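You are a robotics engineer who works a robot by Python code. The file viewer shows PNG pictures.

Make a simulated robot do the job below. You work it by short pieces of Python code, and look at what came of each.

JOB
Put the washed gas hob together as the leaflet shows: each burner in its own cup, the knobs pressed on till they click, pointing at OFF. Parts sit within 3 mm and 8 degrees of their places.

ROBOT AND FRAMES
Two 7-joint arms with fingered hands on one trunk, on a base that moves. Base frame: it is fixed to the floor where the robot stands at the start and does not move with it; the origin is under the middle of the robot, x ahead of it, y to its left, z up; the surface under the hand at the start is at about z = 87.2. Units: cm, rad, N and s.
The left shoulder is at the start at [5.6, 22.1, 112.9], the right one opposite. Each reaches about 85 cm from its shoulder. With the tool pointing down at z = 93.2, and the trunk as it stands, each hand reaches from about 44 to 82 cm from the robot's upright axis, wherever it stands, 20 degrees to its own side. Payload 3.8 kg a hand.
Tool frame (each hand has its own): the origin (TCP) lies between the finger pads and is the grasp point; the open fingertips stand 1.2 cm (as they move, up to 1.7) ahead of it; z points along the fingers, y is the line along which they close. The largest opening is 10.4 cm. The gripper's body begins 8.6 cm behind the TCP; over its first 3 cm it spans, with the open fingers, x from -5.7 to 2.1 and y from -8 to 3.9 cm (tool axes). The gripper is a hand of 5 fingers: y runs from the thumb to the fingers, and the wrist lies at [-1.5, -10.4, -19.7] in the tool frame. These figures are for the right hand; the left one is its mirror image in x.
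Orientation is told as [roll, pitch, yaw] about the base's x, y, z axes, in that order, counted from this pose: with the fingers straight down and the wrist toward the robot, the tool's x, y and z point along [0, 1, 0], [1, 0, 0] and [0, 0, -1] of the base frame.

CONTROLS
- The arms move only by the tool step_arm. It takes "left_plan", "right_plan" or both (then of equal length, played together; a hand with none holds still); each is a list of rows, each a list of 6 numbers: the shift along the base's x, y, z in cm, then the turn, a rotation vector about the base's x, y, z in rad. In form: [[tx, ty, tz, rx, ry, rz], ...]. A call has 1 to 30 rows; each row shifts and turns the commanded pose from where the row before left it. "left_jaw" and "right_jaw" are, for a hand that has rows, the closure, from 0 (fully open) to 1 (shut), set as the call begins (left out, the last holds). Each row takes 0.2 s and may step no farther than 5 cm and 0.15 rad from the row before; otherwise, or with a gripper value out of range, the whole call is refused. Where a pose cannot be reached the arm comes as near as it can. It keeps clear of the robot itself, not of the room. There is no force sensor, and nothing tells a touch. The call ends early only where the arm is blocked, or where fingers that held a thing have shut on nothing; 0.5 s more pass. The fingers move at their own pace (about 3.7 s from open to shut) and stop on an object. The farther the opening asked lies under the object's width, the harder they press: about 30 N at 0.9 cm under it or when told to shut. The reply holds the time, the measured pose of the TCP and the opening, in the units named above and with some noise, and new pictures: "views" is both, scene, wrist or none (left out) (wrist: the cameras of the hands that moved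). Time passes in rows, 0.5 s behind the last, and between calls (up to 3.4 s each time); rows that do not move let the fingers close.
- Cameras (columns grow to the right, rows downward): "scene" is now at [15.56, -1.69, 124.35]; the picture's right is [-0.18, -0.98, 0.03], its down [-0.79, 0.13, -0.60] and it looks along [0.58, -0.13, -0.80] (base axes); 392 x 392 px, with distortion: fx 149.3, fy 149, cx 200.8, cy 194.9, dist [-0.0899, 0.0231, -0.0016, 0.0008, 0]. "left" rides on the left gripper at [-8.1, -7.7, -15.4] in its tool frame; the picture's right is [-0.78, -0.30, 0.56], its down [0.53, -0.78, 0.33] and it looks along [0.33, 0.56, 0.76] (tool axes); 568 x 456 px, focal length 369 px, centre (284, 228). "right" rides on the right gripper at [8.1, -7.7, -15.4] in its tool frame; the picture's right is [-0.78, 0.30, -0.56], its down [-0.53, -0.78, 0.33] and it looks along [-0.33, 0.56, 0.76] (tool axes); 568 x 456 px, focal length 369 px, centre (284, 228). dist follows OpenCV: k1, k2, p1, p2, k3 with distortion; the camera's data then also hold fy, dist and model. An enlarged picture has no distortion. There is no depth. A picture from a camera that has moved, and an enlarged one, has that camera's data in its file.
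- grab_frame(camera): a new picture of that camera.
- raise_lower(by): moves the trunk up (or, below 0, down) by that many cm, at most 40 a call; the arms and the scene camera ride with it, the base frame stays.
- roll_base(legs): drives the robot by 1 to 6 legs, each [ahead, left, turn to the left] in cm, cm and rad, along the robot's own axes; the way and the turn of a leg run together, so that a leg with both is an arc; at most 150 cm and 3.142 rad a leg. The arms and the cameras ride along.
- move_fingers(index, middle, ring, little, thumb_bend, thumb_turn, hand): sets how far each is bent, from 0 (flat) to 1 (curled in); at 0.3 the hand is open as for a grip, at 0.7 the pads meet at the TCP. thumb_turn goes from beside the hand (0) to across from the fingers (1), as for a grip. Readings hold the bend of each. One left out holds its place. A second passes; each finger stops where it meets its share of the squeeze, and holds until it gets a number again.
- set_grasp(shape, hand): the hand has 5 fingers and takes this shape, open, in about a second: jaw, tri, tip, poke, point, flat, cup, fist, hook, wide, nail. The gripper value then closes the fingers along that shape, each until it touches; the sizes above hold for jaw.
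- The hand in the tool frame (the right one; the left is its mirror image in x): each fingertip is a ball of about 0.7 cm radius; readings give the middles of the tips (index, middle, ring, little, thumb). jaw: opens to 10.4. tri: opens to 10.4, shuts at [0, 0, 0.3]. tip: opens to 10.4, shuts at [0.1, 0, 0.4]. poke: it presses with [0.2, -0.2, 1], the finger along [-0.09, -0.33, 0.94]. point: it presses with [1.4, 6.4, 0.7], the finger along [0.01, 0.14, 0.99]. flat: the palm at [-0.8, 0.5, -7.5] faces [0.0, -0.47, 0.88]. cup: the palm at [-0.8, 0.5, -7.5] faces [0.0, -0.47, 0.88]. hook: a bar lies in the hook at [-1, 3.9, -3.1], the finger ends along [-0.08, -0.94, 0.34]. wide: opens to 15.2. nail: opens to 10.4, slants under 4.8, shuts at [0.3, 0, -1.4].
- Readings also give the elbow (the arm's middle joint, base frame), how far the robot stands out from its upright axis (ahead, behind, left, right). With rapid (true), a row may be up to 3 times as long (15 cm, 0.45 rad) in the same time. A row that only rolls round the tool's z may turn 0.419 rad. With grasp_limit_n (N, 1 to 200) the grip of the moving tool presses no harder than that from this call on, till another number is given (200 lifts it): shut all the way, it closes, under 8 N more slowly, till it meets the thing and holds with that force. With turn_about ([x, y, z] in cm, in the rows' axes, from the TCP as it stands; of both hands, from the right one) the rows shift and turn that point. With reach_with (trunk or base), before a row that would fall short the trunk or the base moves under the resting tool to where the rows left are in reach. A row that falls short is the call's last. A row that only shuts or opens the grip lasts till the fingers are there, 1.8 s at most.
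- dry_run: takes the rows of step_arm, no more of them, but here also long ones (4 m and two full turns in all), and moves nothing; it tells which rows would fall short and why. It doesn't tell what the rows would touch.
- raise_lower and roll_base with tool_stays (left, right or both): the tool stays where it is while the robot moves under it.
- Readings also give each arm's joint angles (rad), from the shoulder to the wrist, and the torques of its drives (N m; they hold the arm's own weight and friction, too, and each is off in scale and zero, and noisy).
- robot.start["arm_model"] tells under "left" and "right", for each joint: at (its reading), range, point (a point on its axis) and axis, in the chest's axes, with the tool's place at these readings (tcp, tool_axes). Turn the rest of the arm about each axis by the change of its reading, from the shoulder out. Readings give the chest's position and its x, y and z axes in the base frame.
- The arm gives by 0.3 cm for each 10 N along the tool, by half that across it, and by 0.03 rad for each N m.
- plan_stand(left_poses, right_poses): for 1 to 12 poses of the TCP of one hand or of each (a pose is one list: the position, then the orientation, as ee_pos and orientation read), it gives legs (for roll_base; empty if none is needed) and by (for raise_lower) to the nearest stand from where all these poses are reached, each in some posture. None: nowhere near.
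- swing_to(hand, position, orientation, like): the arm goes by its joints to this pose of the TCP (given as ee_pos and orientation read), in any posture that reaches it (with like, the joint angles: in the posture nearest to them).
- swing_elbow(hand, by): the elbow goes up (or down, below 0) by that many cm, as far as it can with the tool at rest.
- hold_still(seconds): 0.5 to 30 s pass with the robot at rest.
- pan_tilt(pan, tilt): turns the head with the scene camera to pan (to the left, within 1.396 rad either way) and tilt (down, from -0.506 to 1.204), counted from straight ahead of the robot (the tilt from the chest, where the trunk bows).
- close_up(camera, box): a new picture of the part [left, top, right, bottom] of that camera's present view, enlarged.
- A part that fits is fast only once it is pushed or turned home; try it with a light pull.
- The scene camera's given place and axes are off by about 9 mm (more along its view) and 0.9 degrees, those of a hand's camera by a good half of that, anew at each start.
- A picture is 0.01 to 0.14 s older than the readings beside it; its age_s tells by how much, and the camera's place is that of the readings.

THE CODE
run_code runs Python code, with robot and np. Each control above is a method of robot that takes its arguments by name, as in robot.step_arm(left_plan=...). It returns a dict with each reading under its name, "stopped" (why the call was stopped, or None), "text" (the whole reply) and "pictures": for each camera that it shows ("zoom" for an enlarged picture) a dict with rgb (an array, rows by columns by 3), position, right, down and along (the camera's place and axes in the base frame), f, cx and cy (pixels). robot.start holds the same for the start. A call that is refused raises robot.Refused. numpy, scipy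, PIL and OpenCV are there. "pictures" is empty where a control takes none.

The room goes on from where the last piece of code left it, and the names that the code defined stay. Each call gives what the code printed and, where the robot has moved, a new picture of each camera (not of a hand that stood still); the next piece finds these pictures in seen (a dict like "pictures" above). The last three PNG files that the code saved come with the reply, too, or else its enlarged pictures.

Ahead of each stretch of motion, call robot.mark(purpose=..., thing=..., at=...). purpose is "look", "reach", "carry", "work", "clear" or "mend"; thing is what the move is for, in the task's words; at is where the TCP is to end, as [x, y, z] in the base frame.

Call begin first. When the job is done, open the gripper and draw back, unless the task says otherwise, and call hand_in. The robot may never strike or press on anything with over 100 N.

Request:
begin()

```text
The code runs in /workdir/runs/start0.
time: 0.0
left_ee_pos: [38.99, 32.01, 118.98]
left_orientation: [0.001, 0.0, 0.001]
left_finger_gap: 10.36
left_shape: jaw
left_bend: [0.3, 0.3, 0.3, 0.3, 0.3, 0.97]
left_fingertips: [[-0.63, 5.76, 0.25], [1.16, 5.93, 0.34], [2.77, 5.99, -0.01], [4.25, 5.7, -1.85], [0.0, -5.93, 0.17]]
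left_joint angles: [0.501, 1.847, 0.407, 2.089, 1.843, -1.517, 0.609]
left_joint torques: [6.22, 8.51, 5.48, -4.3, -0.67, 0.48, 0.08]
left_elbow: [5.13, 49.75, 122.67]
right_ee_pos: [48.85, -9.5, 113.21]
right_orientation: [0.001, -0.001, -0.001]
right_finger_gap: 10.38
right_shape: jaw
right_bend: [0.3, 0.3, 0.3, 0.3, 0.3, 0.97]
right_fingertips: [[0.66, 5.82, 0.32], [-1.08, 5.89, 0.4], [-2.77, 5.95, -0.04], [-4.31, 5.67, -1.92], [-0.04, -5.86, 0.22]]
right_joint angles: [1.766, 0.649, -0.991, 1.946, -1.969, 1.89, -2.051]
right_joint torques: [12.06, -1.21, 7.45, -1.74, -1.07, -0.32, -0.12]
right_elbow: [30.23, -37.91, 115.45]
trunk travel left (down, up): [-20.9, 24.8]
robot x, y, heading: [-0.02, 0.14, -0.003]
stands out: [56.4, 31.6, 57.4, 45.2]
chest position: [1.62, 0.01, 113.5]
chest axes: [[0.987, 0.0, -0.161], [0.0, 1.0, -0.0001], [0.161, 0.0001, 0.987]]
head pan, tilt: [-0.187, 0.773]
at 0 s; pictures: scene, right, left
```

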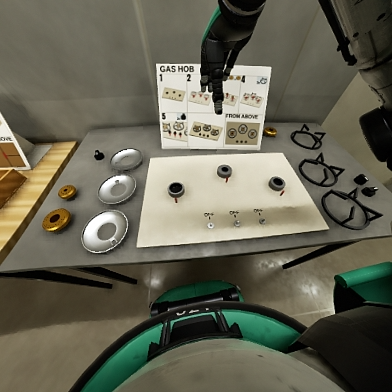

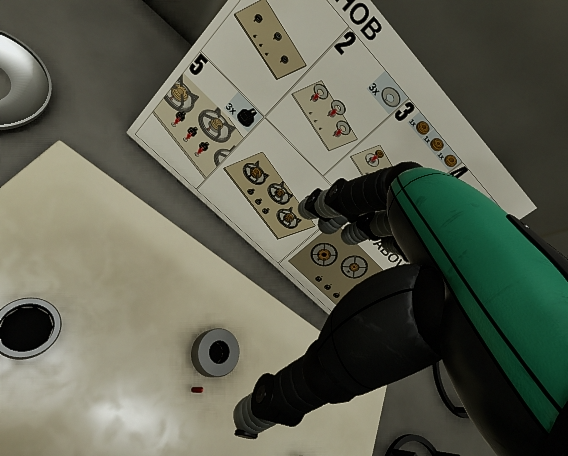

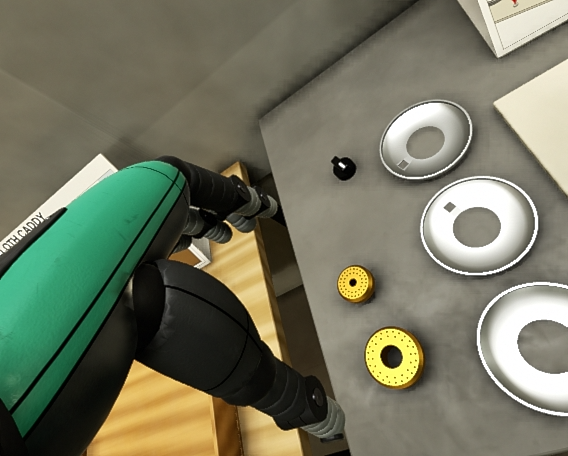

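```python
import json
print(robot.start.keys())
for k,v in robot.start['pictures'].items(): print(k,{a:b for a,b in v.items() if a!='rgb'})
r=robot.close_up(camera='scene',box=[150,50,280,160])
print(r['text']); print({a:(b if a!='rgb' else b.shape) for a,b in r['pictures']['zoom'].items()})
r=robot.close_up(camera='right',box=[120,0,540,320])
```

```text
dict_keys(['stopped', 'text', 'time', 'left_ee_pos', 'left_orientation', 'left_finger_gap', 'left_shape', 'left_bend', 'left_fingertips', 'left_joint angles', 'left_joint torques', 'left_elbow', 'right_ee_pos', 'right_orientation', 'right_finger_gap', 'right_shape', 'right_bend', 'right_fingertips', 'right_joint angles', 'right_joint torques', 'right_elbow', 'trunk travel left (down, up)', 'robot x, y, heading', 'stands out', 'chest position', 'chest axes', 'head pan, tilt', 'pictures', 'arm_model'])
scene {'position': array([ 15.56,  -1.69, 124.35]), 'right': array([-0.1836, -0.9825,  0.03  ]), 'down': array([-0.792 ,  0.1298, -0.5966]), 'along': array([ 0.5823, -0.1333, -0.802 ]), 'f': 149.3, 'cx': 200.8, 'cy': 194.9, 'fy': 149.0, 'dist': array([-0.0899,  0.0231, -0.0016,  0.0008,  0.    ]), 'model': 'radial', 'age_s': 0.024}
right {'position': array([ 41.05,  -1.49, 128.57]), 'right': array([ 0.2961, -0.7763,  0.5566]), 'down': array([-0.7766, -0.5349, -0.3328]), 'along': array([ 0.5561, -0.3337, -0.7612]), 'f': 368.7, 'cx': 284.0, 'cy': 228.0, 'age_s': 0.031}
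left {'position': array([ 31.24,  23.78, 134.35]), 'right': array([-0.2963, -0.7762, -0.5566]), 'down': array([-0.7773,  0.5345, -0.3316]), 'along': array([ 0.555 ,  0.3345, -0.7616]), 'f': 368.7, 'cx': 284.0, 'cy': 228.0, 'age_s': 0.036}
2.79 times; it has an f, cx and cy of its own
{'position': array([ 15.56,  -1.69, 124.35]), 'right': array([-0.1836, -0.9825,  0.03  ]), 'down': array([-0.792 ,  0.1298, -0.5966]), 'along': array([ 0.5823, -0.1333, -0.802 ]), 'f': 416.2, 'cx': 153.1, 'cy': 463.6, 'age_s': 0.024, 'rgb': (392, 392, 3)}
at 0 s; pictures: 002_zoom.png, 003_zoom.png
```

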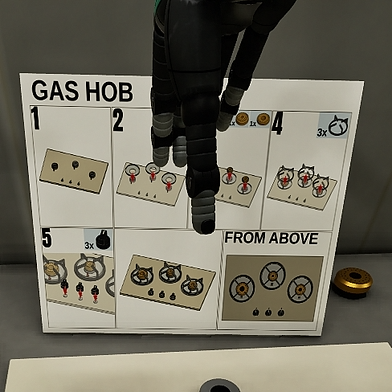

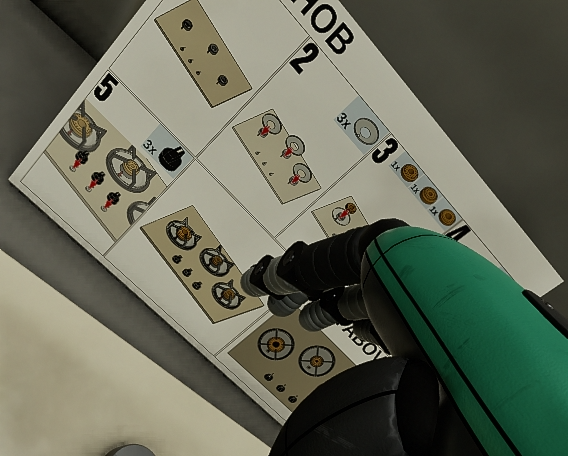

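```python
from PIL import Image
import cv2
def zoom(cam,box,name=None,scale=2):
    p=robot.close_up(camera=cam,box=[float(b) for b in box])['pictures']['zoom']
    if name:
        im=Image.fromarray(p['rgb']); im=im.resize((im.width*scale,im.height*scale),Image.LANCZOS); im.save(name)
    return p
Z={}
Z['above']=zoom('scene',[218,106,268,156],'a.png')
Z['p4']=zoom('scene',[220,68,274,122],'b.png')
Z['p5']=zoom('scene',[158,104,224,154],'c.png')
```

```text
at 0 s; pictures: a.png, b.png, c.png
```

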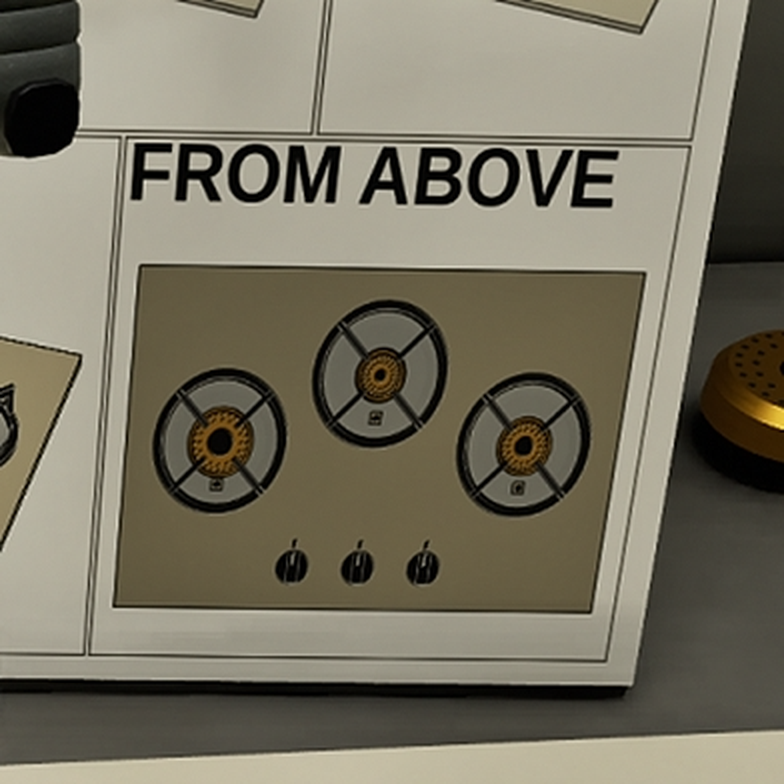

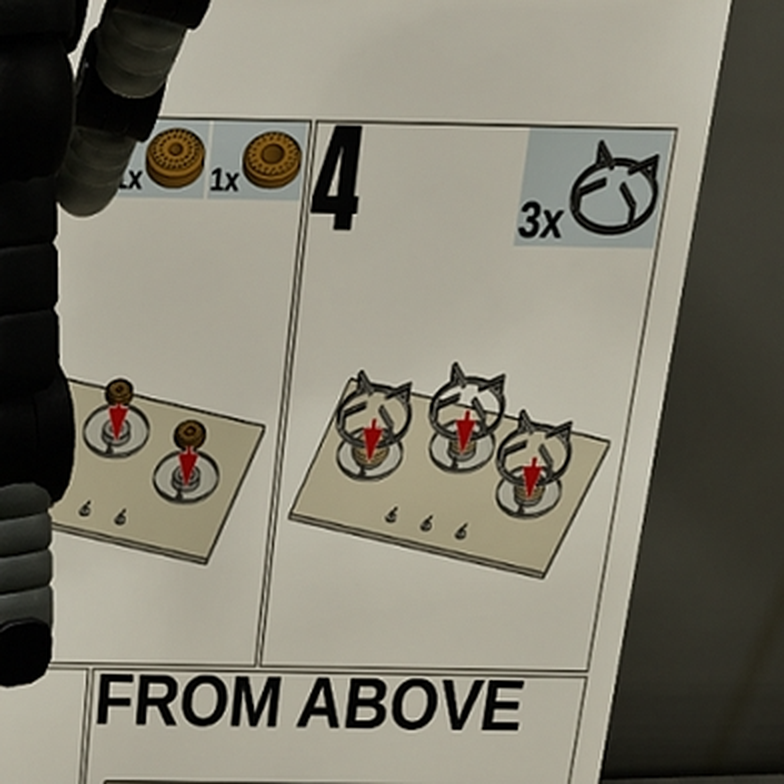

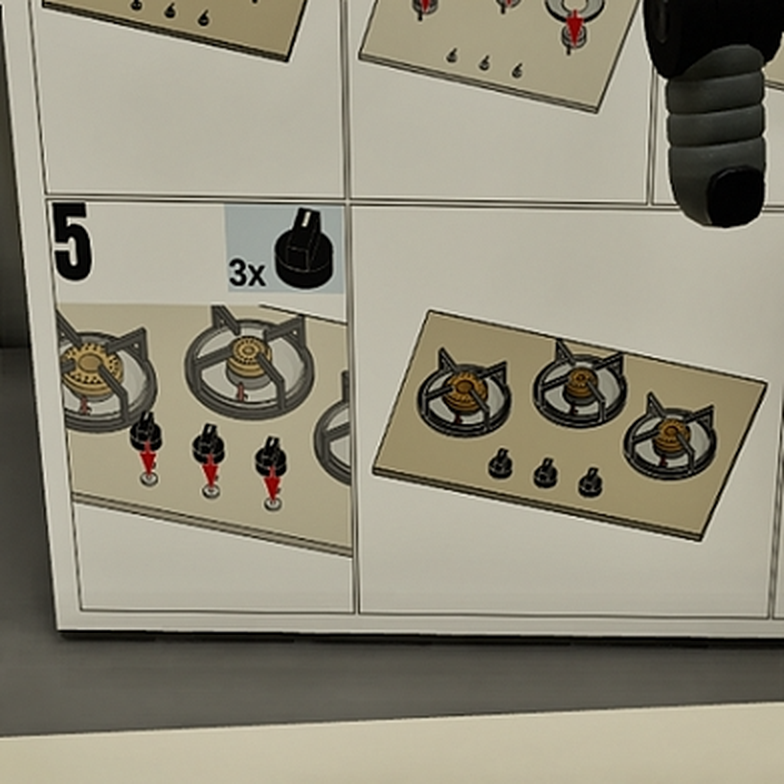

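```python
zoom('right',[280,70,410,170],'a.png')
zoom('right',[145,60,275,170],'b.png')
zoom('right',[280,220,390,310],'c.png')
```

```text
at 0 s; pictures: a.png, b.png, c.png
```

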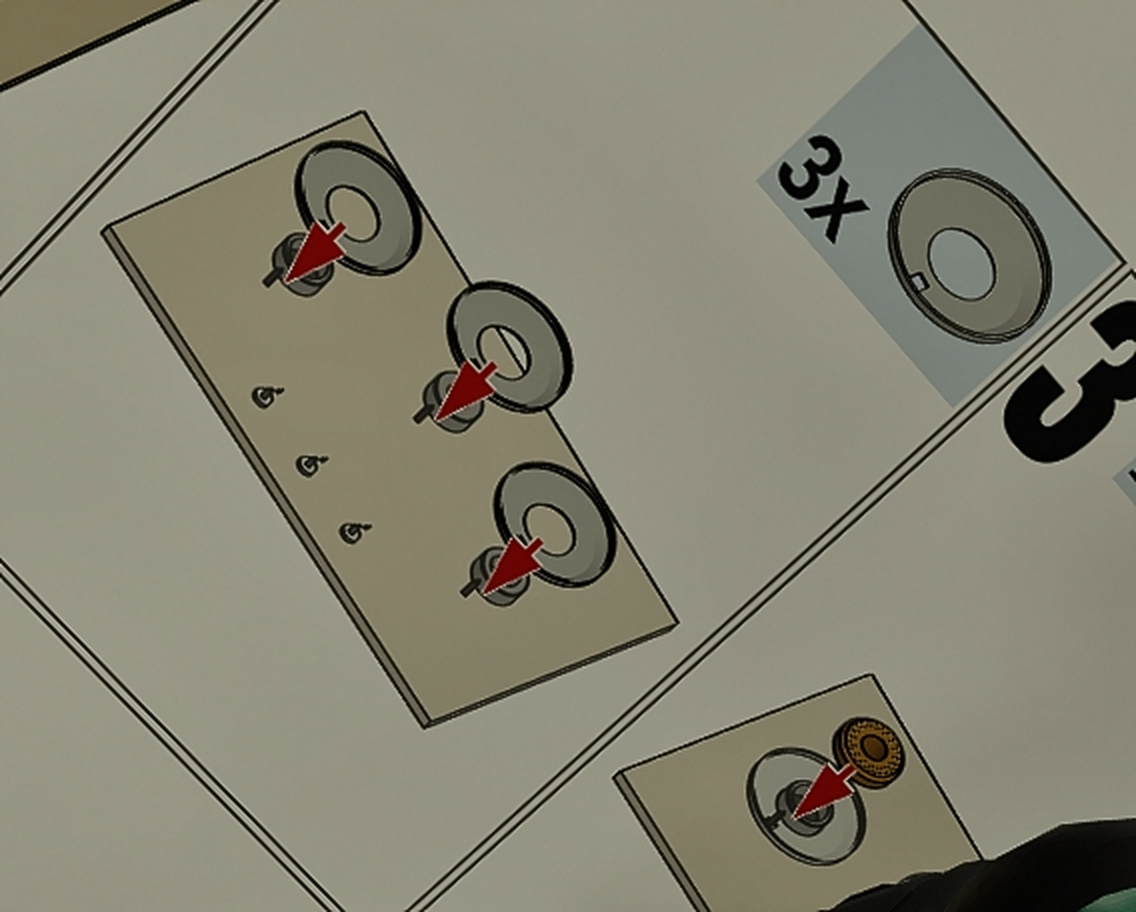

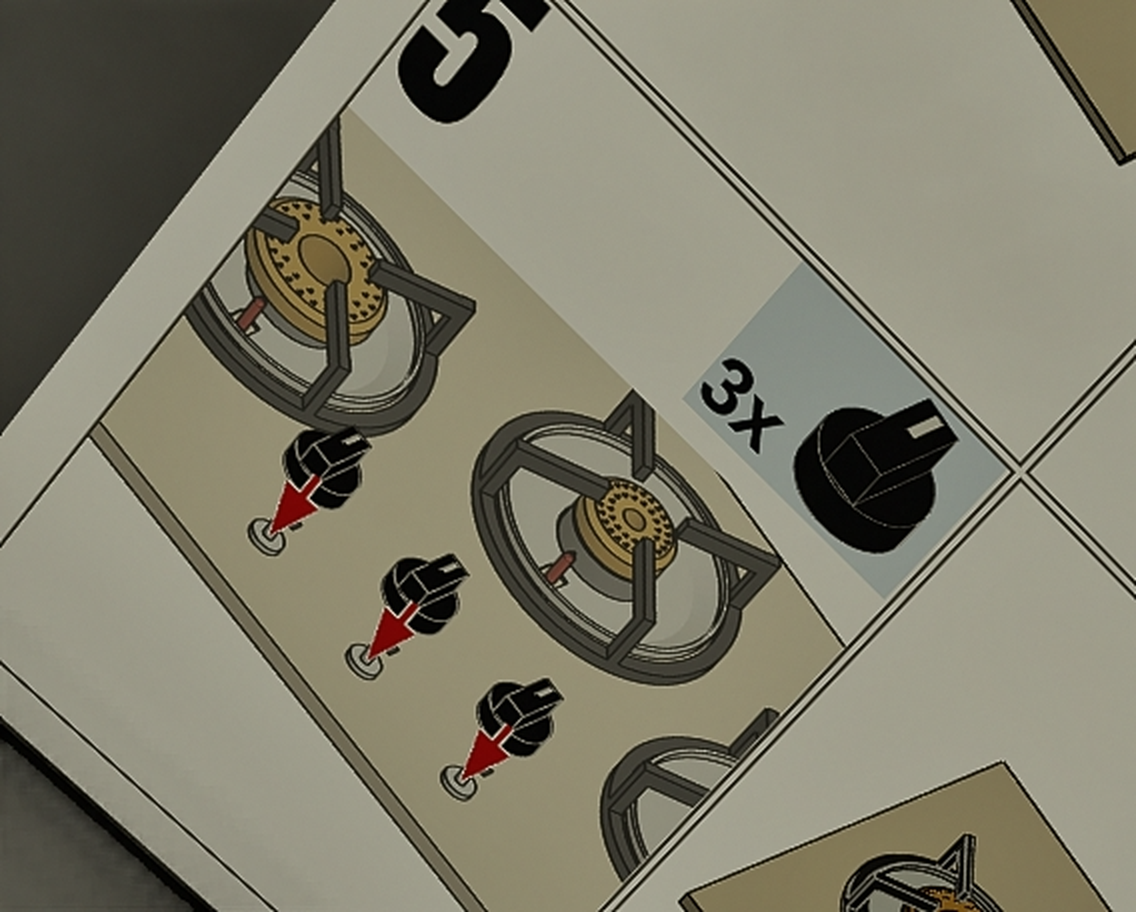

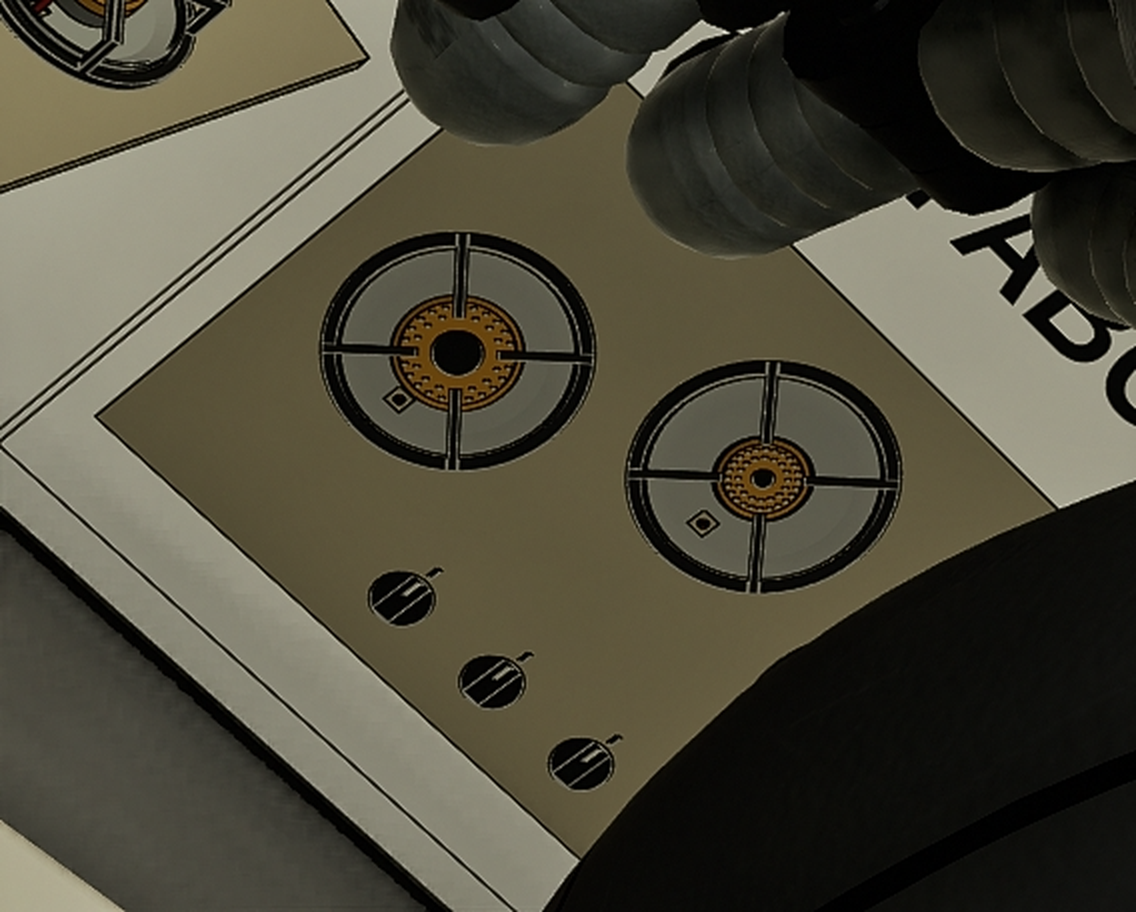

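```python
Z['hob']=zoom('scene',[150,140,300,250],'a.png',3)
Z['left']=zoom('scene',[35,135,155,260],'b.png',3)
Z['right']=zoom('scene',[270,115,390,240],'c.png',3)
```

```text
at 0 s; pictures: a.png, b.png, c.png
```

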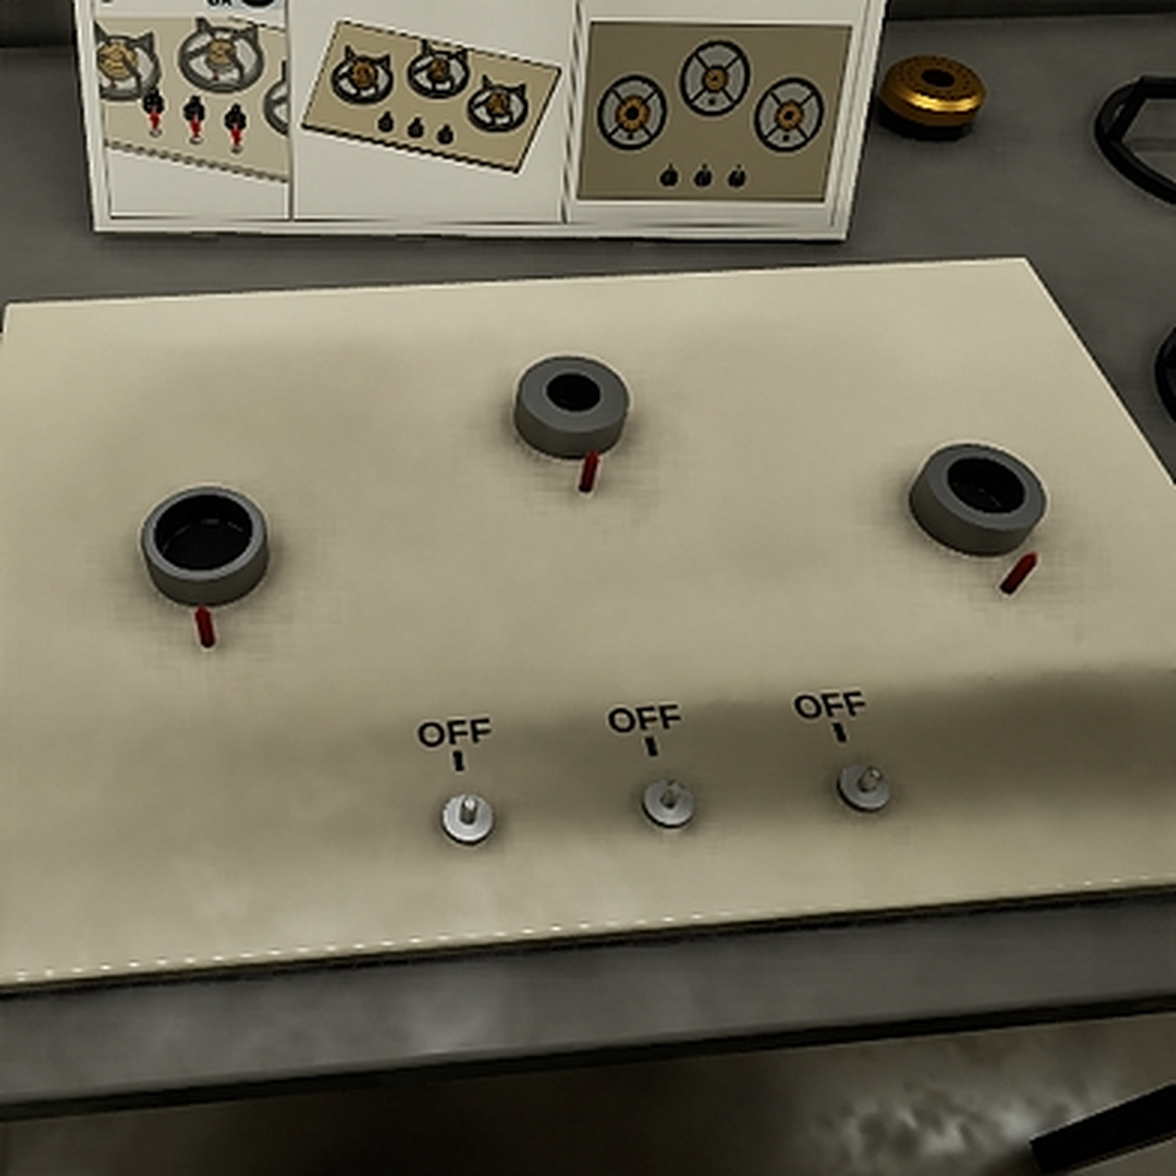

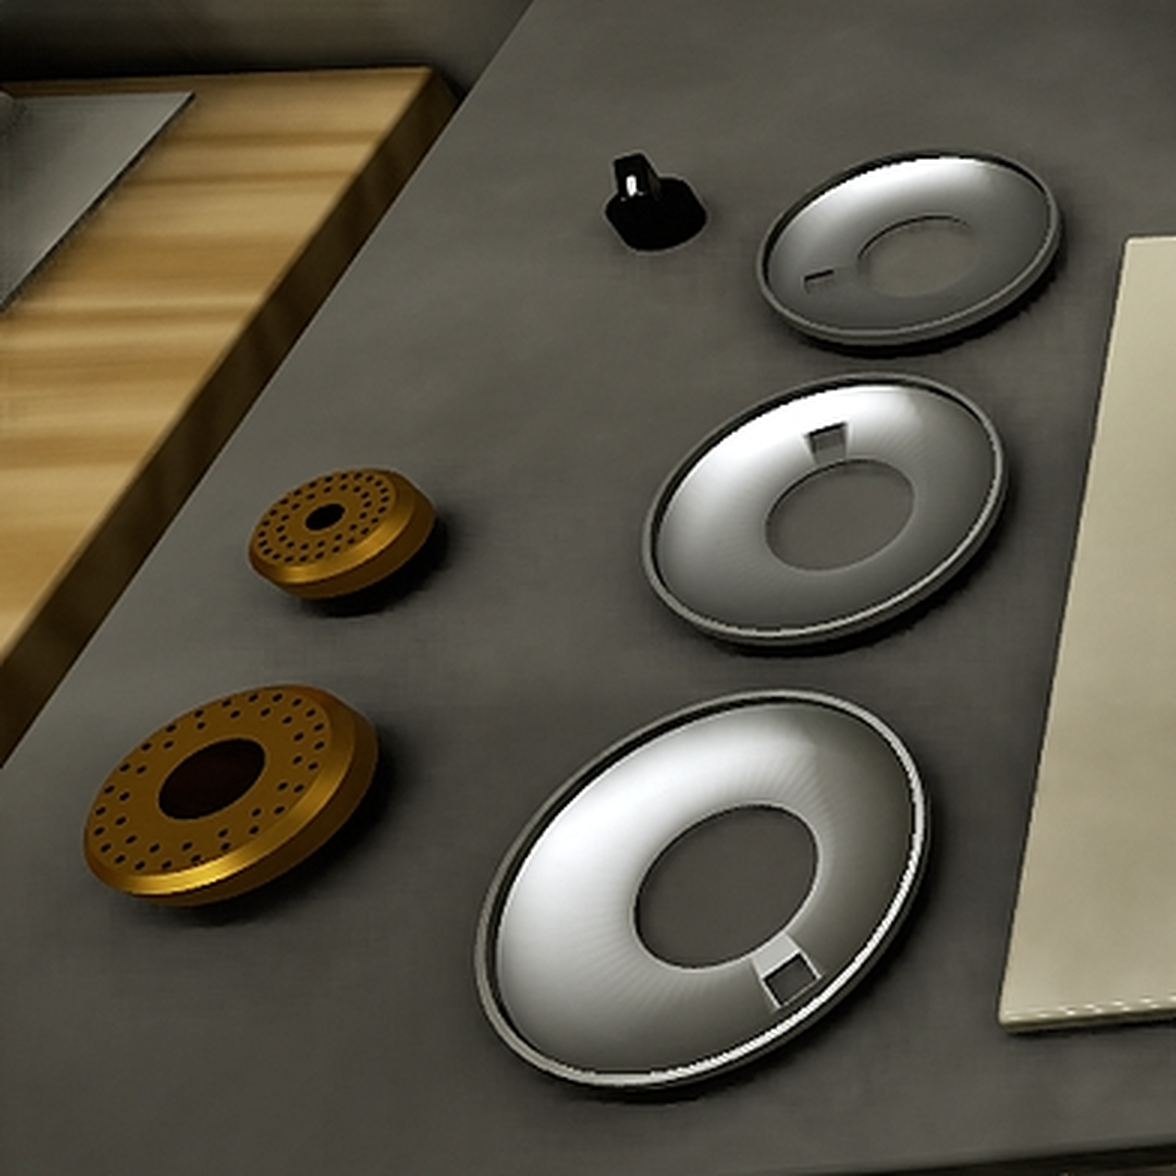

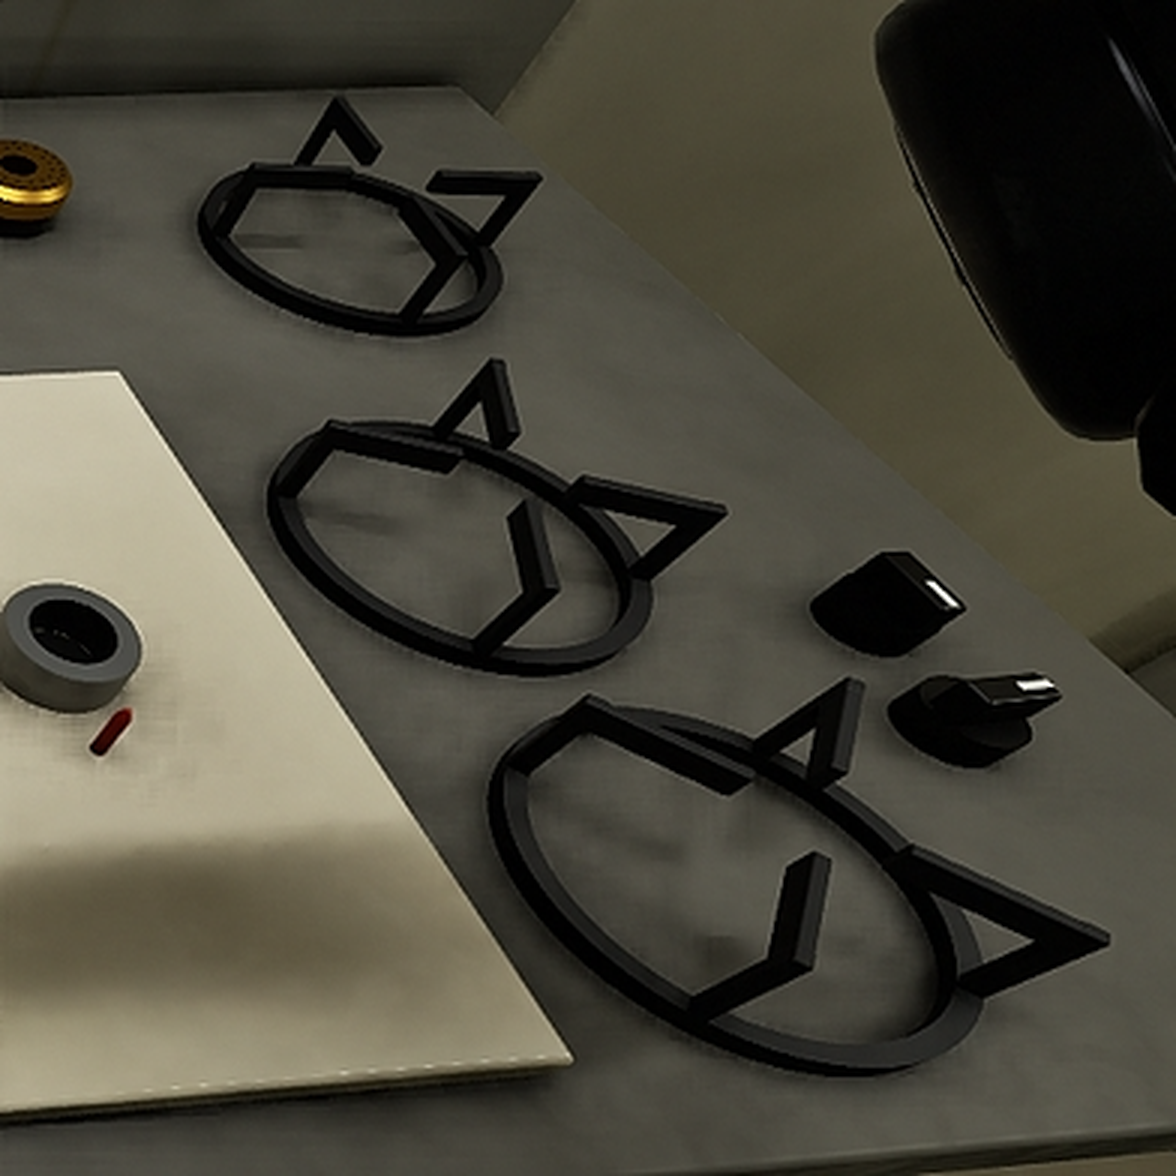

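```python
from scipy.spatial.transform import Rotation as Rot
np.set_printoptions(precision=3,suppress=True,linewidth=160)
def ray(p,u,v):
    d=p['right']*(u-p['cx'])/p['f']+p['down']*(v-p['cy'])/p['f']+p['along']
    return np.array(p['position'],float),d/np.linalg.norm(d)
def onz(p,u,v,z):
    o,d=ray(p,u,v); return o+d*(z-o[2])/d[2]
for n,pts in {'hob':{'cupL':(205,535,89.2),'cupM':(572,395,89.2),'cupR':(983,487,89.2),'pinL':(208,643,87.2),'pinM':(586,488,87.2),'pinR':(1008,589,87.2),'s1':(467,820,87.2),'s2':(667,805,87.2),'s3':(862,789,87.2),'cBL':(8,304,87.2),'cBR':(1025,259,87.2),'leafL':(95,232,86),'leafR':(846,241,86),'burnM':(935,78,88.7),'edge':(500,1055,86)},
 'left':{'k1':(657,215,87),'b3':(908,245,87.2),'b2':(825,507,87.2),'b1':(702,885,87.2),'burnS':(323,516,88.7),'burnL':(210,778,88.7),'cFL':(1000,1020,87.2)},
 'right':{'g3':(350,250,86.4),'g2':(460,545,86.4),'g1':(733,885,86.4),'k2':(872,612,86.6),'k3':(958,722,86.6),'cFR':(572,1058,87.2)}}.items():
    for k,(u,v,z) in pts.items(): print(k,onz(Z[n],u/3,v/3,z))
print(robot.start['arm_model'])
zoom('left',[300,80,568,300],'a.png'); zoom('left',[320,240,568,440],'b.png'); zoom('right',[0,240,270,456],'c.png')
```

```text
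cupL [44.751 -0.583 89.2  ]
cupM [ 50.235 -17.472  89.2  ]
cupR [ 42.123 -33.361  89.2  ]
pinL [40.904 -0.163 87.2  ]
pinM [ 46.415 -17.348  87.2  ]
pinR [ 38.142 -33.365  87.2  ]
s1 [31.803 -8.586 87.2  ]
s2 [ 31.139 -15.887  87.2  ]
s3 [ 30.524 -23.238  87.2  ]
cBL [62.808  7.847 87.2  ]
cBR [ 58.585 -45.679  87.2  ]
leafL [69.765  3.596 86.   ]
leafR [ 62.975 -37.699  86.   ]
burnM [ 74.109 -47.562  88.7  ]
edge [24.089 -8.03  86.   ]
k1 [67.721 28.232 87.   ]
b3 [63.787 17.191 87.2  ]
b2 [49.217 18.465 87.2  ]
b1 [34.762 19.825 87.2  ]
burnS [50.146 34.278 88.7  ]
burnL [39.961 33.798 88.7  ]
cFL [29.157 10.888 87.2  ]
g3 [ 67.403 -64.82   86.4  ]
g2 [ 46.267 -55.434  86.4  ]
g1 [ 29.415 -53.611  86.4  ]
k2 [ 39.818 -70.009  86.6  ]
k3 [ 34.236 -68.301  86.6  ]
cFR [ 24.506 -42.194  87.2  ]
{'left': {'at': [0.50091, 1.84638, 0.40631, 2.09003, 1.84237, -1.51634, 0.60842], 'range': [[-1.15192, 2.96706], [-0.40143, 2.56563], [-2.56563, 2.56563], [0.03491, 2.51327], [-2.86234, 2.86234], [-2.00713, 2.00713], [-3.00197, 3.00197]], 'point': [[3.97, 15.2, 0.02], [3.97, 22.1, 0.02], [2.83, 30.53, 2.11], [2.0, 49.88, 9.29], [8.93, 46.21, 16.85], [22.44, 33.47, 29.22], [26.41, 33.47, 25.42]], 'axis': [[0.0, -1.0, -0.0001], [0.877, 0.0, 0.4805], [0.1307, -0.9623, -0.2387], [0.7713, 0.25, -0.5853], [-0.6056, 0.5709, -0.5544], [-0.3953, -0.8205, -0.4131], [-0.7225, 0.0, 0.6913]], 'slides': [False, False, False, False, False, False, False], 'tcp': [35.92, 31.97, 11.43], 'tool_axes': [[0.0001, 1.0, 0.0001], [0.987, -0.0002, 0.161], [0.161, 0.0001, -0.987]]}, 'right': {'at': [1.76575, 0.64891, -0.99222, 1.94674, -1.96908, 1.89019, -2.05041], 'range': [[-1.15192, 2.96706], [-0.40143, 2.56563], [-2.56563, 2.56563], [0.03491, 2.51327], [-2.86234, 2.86234], [-2.00713, 2.00713], [-3.00197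, 3.00197]], 'point': [[3.97, -15.22, 0.02], [3.97, -22.12, 0.02], [10.82, -27.41, 1.37], [27.95, -37.79, 6.41], [31.32, -29.89, 13.13], [33.02, -11.1, 25.03], [36.99, -11.1, 21.22]], 'axis': [[0.0, -1.0, -0.0001], [0.194, 0.0001, -0.981], [0.7816, -0.6043, 0.1545], [-0.4866, -0.4357, 0.7572], [0.076, 0.8423, 0.5336], [-0.6135, 0.4614, -0.6409], [0.7224, 0.0001, -0.6915]], 'slides': [False, False, False, False, False, False, False], 'tcp': [46.5, -9.6, 7.24], 'tool_axes': [[-0.0001, 1.0, 0.0], [0.987, 0.0001, 0.1608], [0.1608, 0.0001, -0.987]]}}
at 0 s; pictures: a.png, b.png, c.png
```

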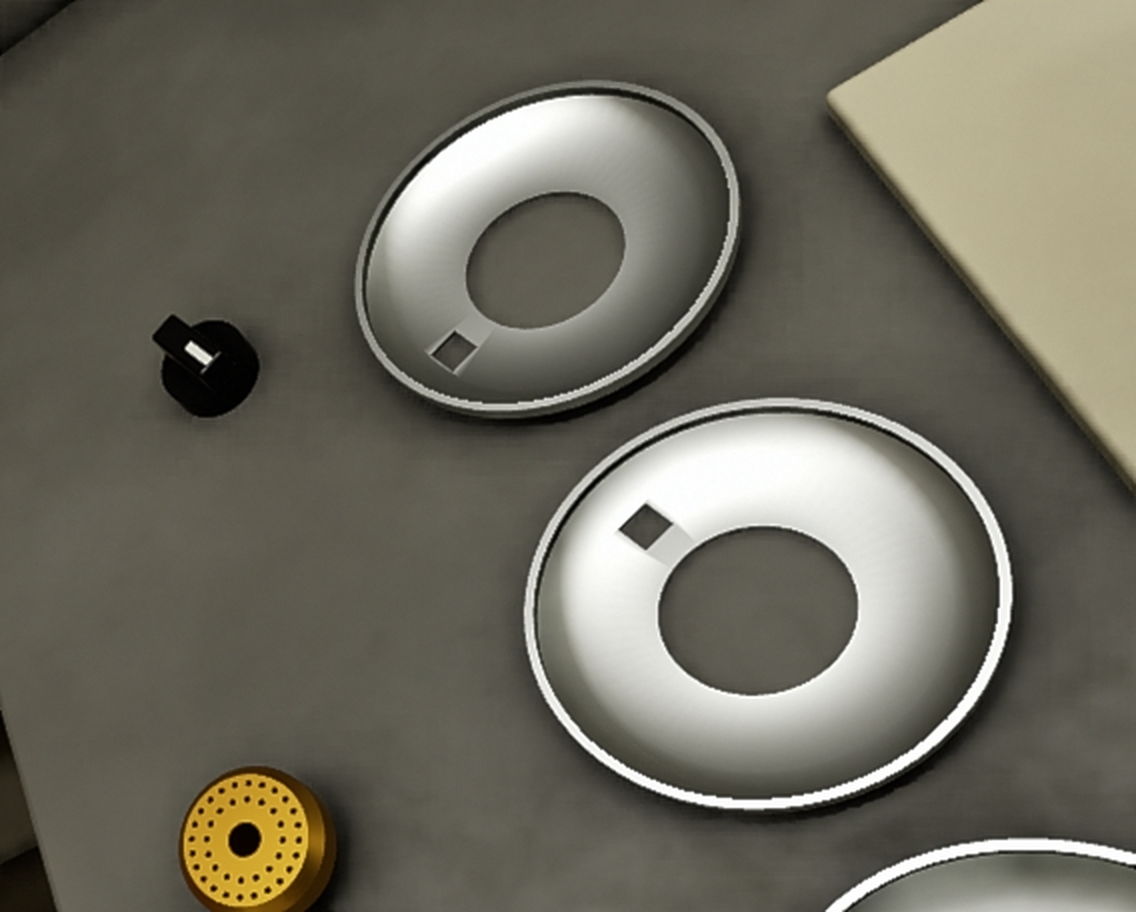

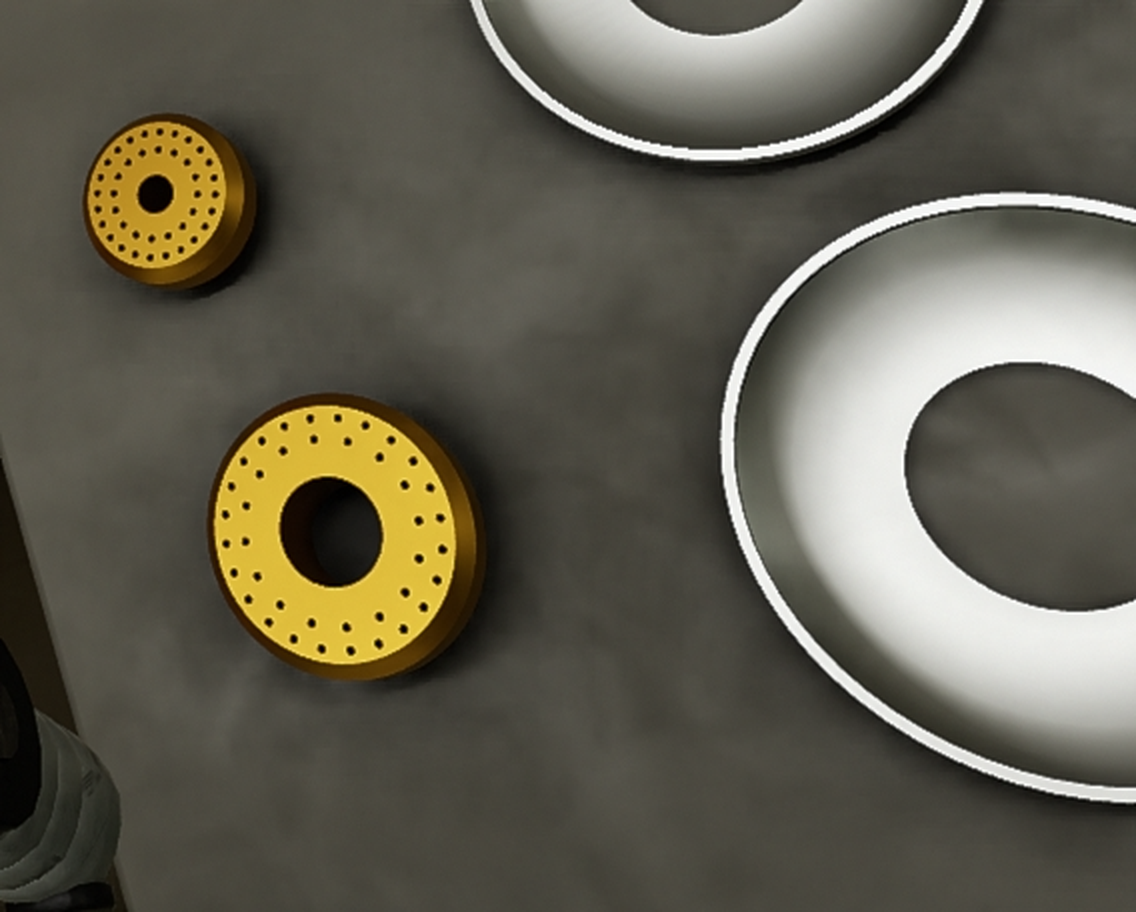

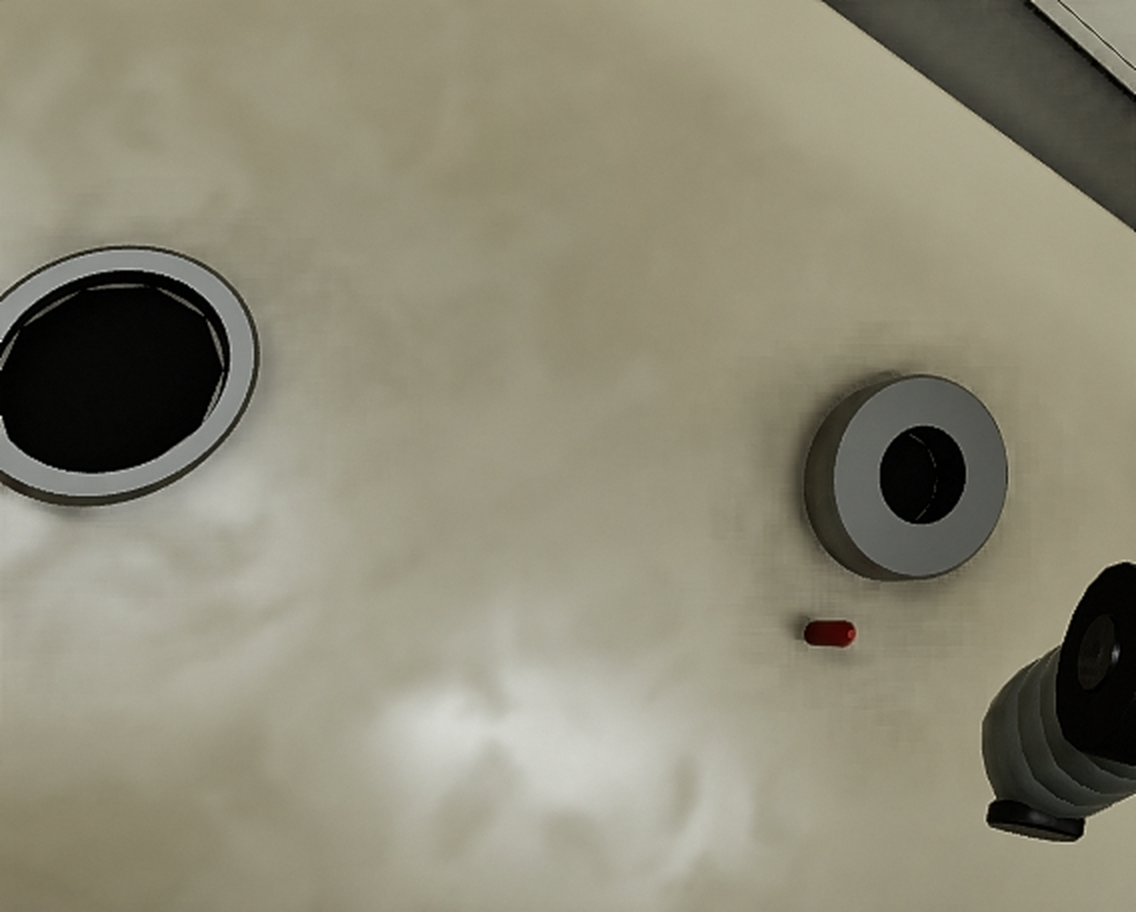

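```python
import time
for cam in ['scene','left','right']:
    for i in range(3):
        t=time.time(); r=robot.grab_frame(camera=cam); p=r['pictures'][cam]; print(cam,p['position'],p['along']*100,round(time.time()-t,2))
print(r.keys()); print(r['text'])
```

```text
scene [ 15.56  -1.69 124.35] [ 58.23 -13.33 -80.2 ] 0.8
scene [ 15.56  -1.69 124.35] [ 58.23 -13.33 -80.2 ] 0.54
scene [ 15.56  -1.69 124.35] [ 58.23 -13.33 -80.2 ] 0.26
left [ 31.24  23.78 134.35] [ 55.5   33.45 -76.16] 0.56
left [ 31.24  23.78 134.35] [ 55.5   33.45 -76.16] 0.51
left [ 31.24  23.78 134.35] [ 55.5   33.45 -76.16] 0.26
right [ 41.05  -1.49 128.57] [ 55.61 -33.37 -76.12] 0.45
right [ 41.05  -1.49 128.57] [ 55.61 -33.37 -76.12] 0.48
right [ 41.05  -1.49 128.57] [ 55.61 -33.37 -76.12] 0.26
dict_keys(['stopped', 'text', 'taken', 'pictures'])
taken
at 0 s; pictures: none, as the robot has not moved
```

```python
lib=r'''
import numpy as np, cv2, pickle
from PIL import Image, ImageDraw
from scipy.spatial.transform import Rotation as Rot
from scipy.optimize import least_squares
from scipy.ndimage import map_coordinates, gaussian_filter
def campose(p,corr=None):
    R=np.stack([p['right'],p['down'],p['along']],1).astype(float)
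    U,_,Vt=np.linalg.svd(R); R=U@Vt
    o=np.array(p['position'],float)
    c=(corr or CORR)[p['cam']]
    return o+R@c[:3], R@Rot.from_rotvec(c[3:6]).as_matrix()
def proj(p,X,corr=None):
    o,R=campose(p,corr); Y=(np.asarray(X,float)-o)@R
    x=Y[...,0]/Y[...,2]; y=Y[...,1]/Y[...,2]
    if p.get('dist') is not None:
        k1,k2,p1,p2,k3=p['dist']; r2=x*x+y*y; k=1+k1*r2+k2*r2*r2
        x,y=x*k+2*p1*x*y+p2*(r2+2*x*x), y*k+p1*(r2+2*y*y)+2*p2*x*y
    return np.stack([p['f']*x+p['cx'],p.get('fy',p['f'])*y+p['cy']],-1)
def rays(p,uv,corr=None):
    o,R=campose(p,corr); uv=np.asarray(uv,float)
    d=np.stack([(uv[...,0]-p['cx'])/p['f'],(uv[...,1]-p['cy'])/p.get('fy',p['f']),np.ones(uv.shape[:-1])],-1)@R.T
    return o,d/np.linalg.norm(d,axis=-1,keepdims=True)
def back(p,uv,z,corr=None):
    o,d=rays(p,uv,corr); return o+d*((z-o[2])/d[...,2])[...,None]
def frame(cam):
    p=robot.grab_frame(camera=cam)['pictures'][cam]; p['cam']=cam; return p
def shot(cam,X,half,name=None,box=None):
    key=(cam,ST['n'])
    if key not in FR: FR[key]=frame(cam)
    p=FR[key]; H,W=p['rgb'].shape[:2]
    if box is None:
        X=np.array(X,float); a=np.linspace(0,2*np.pi,24)
        P=np.concatenate([X+half*np.stack([np.cos(a),np.sin(a),0*a],1),[X+[0,0,half*.5],X-[0,0,half*.5]]])
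        uv=proj(p,P); lo=uv.min(0); hi=uv.max(0)
        box=[max(lo[0],0),max(lo[1],0),min(hi[0],W),min(hi[1],H)]
    z=robot.close_up(camera=cam,box=[float(b) for b in box])['pictures']['zoom']
    z['cam']=cam; z['st']=ST['n']; z['base']=ST['base']; z['read']=ST['read']
    name=name or f'v{len(V)}'; z['name']=name; V[name]=z
    return z
def circ(c,r,n=120,a0=0,a1=360):
    a=np.radians(np.linspace(a0,a1,n,endpoint=False)); return np.array(c,float)+r*np.stack([np.cos(a),np.sin(a),0*a],1)
def render(p,curves=(),pts=(),s=2):
    im=Image.fromarray(p['rgb']).resize((int(p['rgb'].shape[1]*s),int(p['rgb'].shape[0]*s)),Image.BICUBIC)
    if p.get('gamma'): im=Image.fromarray((255*(np.array(im)/255.)**p['gamma']).astype(np.uint8))
    d=ImageDraw.Draw(im)
    cols=['red','lime','cyan','magenta','yellow','orange']
    for i,c in enumerate(curves):
        for u,v in proj(p,np.atleast_2d(c))*s: d.ellipse([u-1,v-1,u+.5,v+.5],fill=cols[i%6])
    for i,c in enumerate(pts):
        for u,v in np.atleast_2d(c)*s: d.ellipse([u-1,v-1,u+.5,v+.5],fill=cols[i%6])
    d.text((4,4),p.get('name',''),fill='yellow')
    return im
def sheet(ims,fn,cols=2):
    w=max(i.width for i in ims); h=max(i.height for i in ims); rows=(len(ims)+cols-1)//cols
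    S=Image.new('RGB',(w*min(cols,len(ims)),h*rows))
    for k,i in enumerate(ims): S.paste(i,(w*(k%cols),h*(k//cols)))
    S.save(fn)
def gray(p,mode='g'):
    a=p['rgb'].astype(float)
    g={'g':a.mean(2),'log':60*np.log(a.mean(2)+8),'rb':a[...,0]-a[...,2]}[mode]
    return gaussian_filter(g,0.7)
def profile(p,c,r,w,n,arc,g):
    P=proj(p,circ(c,r,n,*arc)); Q=proj(p,circ(c,r,n,arc[0]+.1,arc[1]+.1)); O=proj(p,circ(c,r*1.01,n,*arc))
    T=Q-P; N=np.stack([T[:,1],-T[:,0]],1); N/=np.linalg.norm(N,axis=1,keepdims=True); N*=np.sign(((O-P)*N).sum(1))[:,None]
    t=np.arange(-w,w+.01,.25); S=P[:,None]+N[:,None]*t[None,:,None]
    f=lambda S: map_coordinates(g,[S[...,1]-.5,S[...,0]-.5],order=1,mode='nearest')
    G=f(S+N[:,None]*.75)-f(S-N[:,None]*.75)
    H,W=g.shape; ok=(P[:,0]>3)&(P[:,0]<W-3)&(P[:,1]>3)&(P[:,1]<H-3)
    return S,G,ok
def edgefit(p,c,r,pol=0,ws=(10,5,2.5),n=120,arc=(0,360),mode='g',thr=3,fixr=False):
    """pol +1: brighter outside"""
    c=np.array(c,float); g=gray(p,mode)
    for w in ws:
        S,G,ok=profile(p,c,r,w,n,arc,g); G=np.abs(G) if pol==0 else G*pol
        k=G.argmax(1); E=S[np.arange(n),k]; ok&=(G.max(1)>thr)&(k>0)&(k<G.shape[1]-1); E=E[ok]
        B=back(p,E,c[2])[:,:2]; px=np.linalg.norm(campose(p)[0]-c)/p['f']
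        fr=lambda x: np.linalg.norm(B-x[:2],axis=1)-(r if fixr else x[2])
        s=least_squares(fr,[c[0],c[1],r],loss='cauchy',f_scale=px*.7)
        c[:2]=s.x[:2]; res=fr(s.x); r=r if fixr else s.x[2]
    inl=np.abs(res)<1.5*px
    return c,r,E[inl],res[inl].std()
def from_px(p,uv,z,s=1):
    B=back(p,np.array(uv,float)/s,z)[:,:2]; A=np.c_[2*B,np.ones(len(B))]; x=np.linalg.lstsq(A,(B**2).sum(1),rcond=None)[0]
    return np.array([x[0],x[1],z]),np.sqrt(x[2]+x[0]**2+x[1]**2)
def tri(obs,corr=None):
    A=np.zeros((3,3)); b=np.zeros(3); L=[]
    for p,uv in obs:
        o,d=rays(p,uv,corr); M=np.eye(3)-np.outer(d,d); A+=M; b+=M@o; L.append((M,o))
    X=np.linalg.solve(A,b); return X,np.array([np.linalg.norm(M@(X-o)) for M,o in L])
'''
open('lib1.py','w').write(lib); exec(lib)
CORR={c:np.zeros(6) for c in ['scene','left','right']}
V={}; FR={}; ST={'n':0,'base':0,'read':{k:v for k,v in robot.start.items() if k not in('pictures','text','arm_model')}}
P0={'b1':[34.8,19.8,87],'b2':[49.2,18.5,87],'b3':[63.8,17.2,87]}
for k,X in P0.items():
    shot('scene',X,7.8,'s0'+k); shot('left',X,7.8,'l0'+k)
sheet([render(V['s0'+k]) for k in P0],'a.png'); sheet([render(V['l0'+k],s=1.5) for k in P0],'b.png')
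shot('right',None,0,'r0b3',box=[0,20,150,160]); render(V['r0b3']).save('c.png')
```

```text
at 0 s; pictures: a.png, b.png, c.png
```

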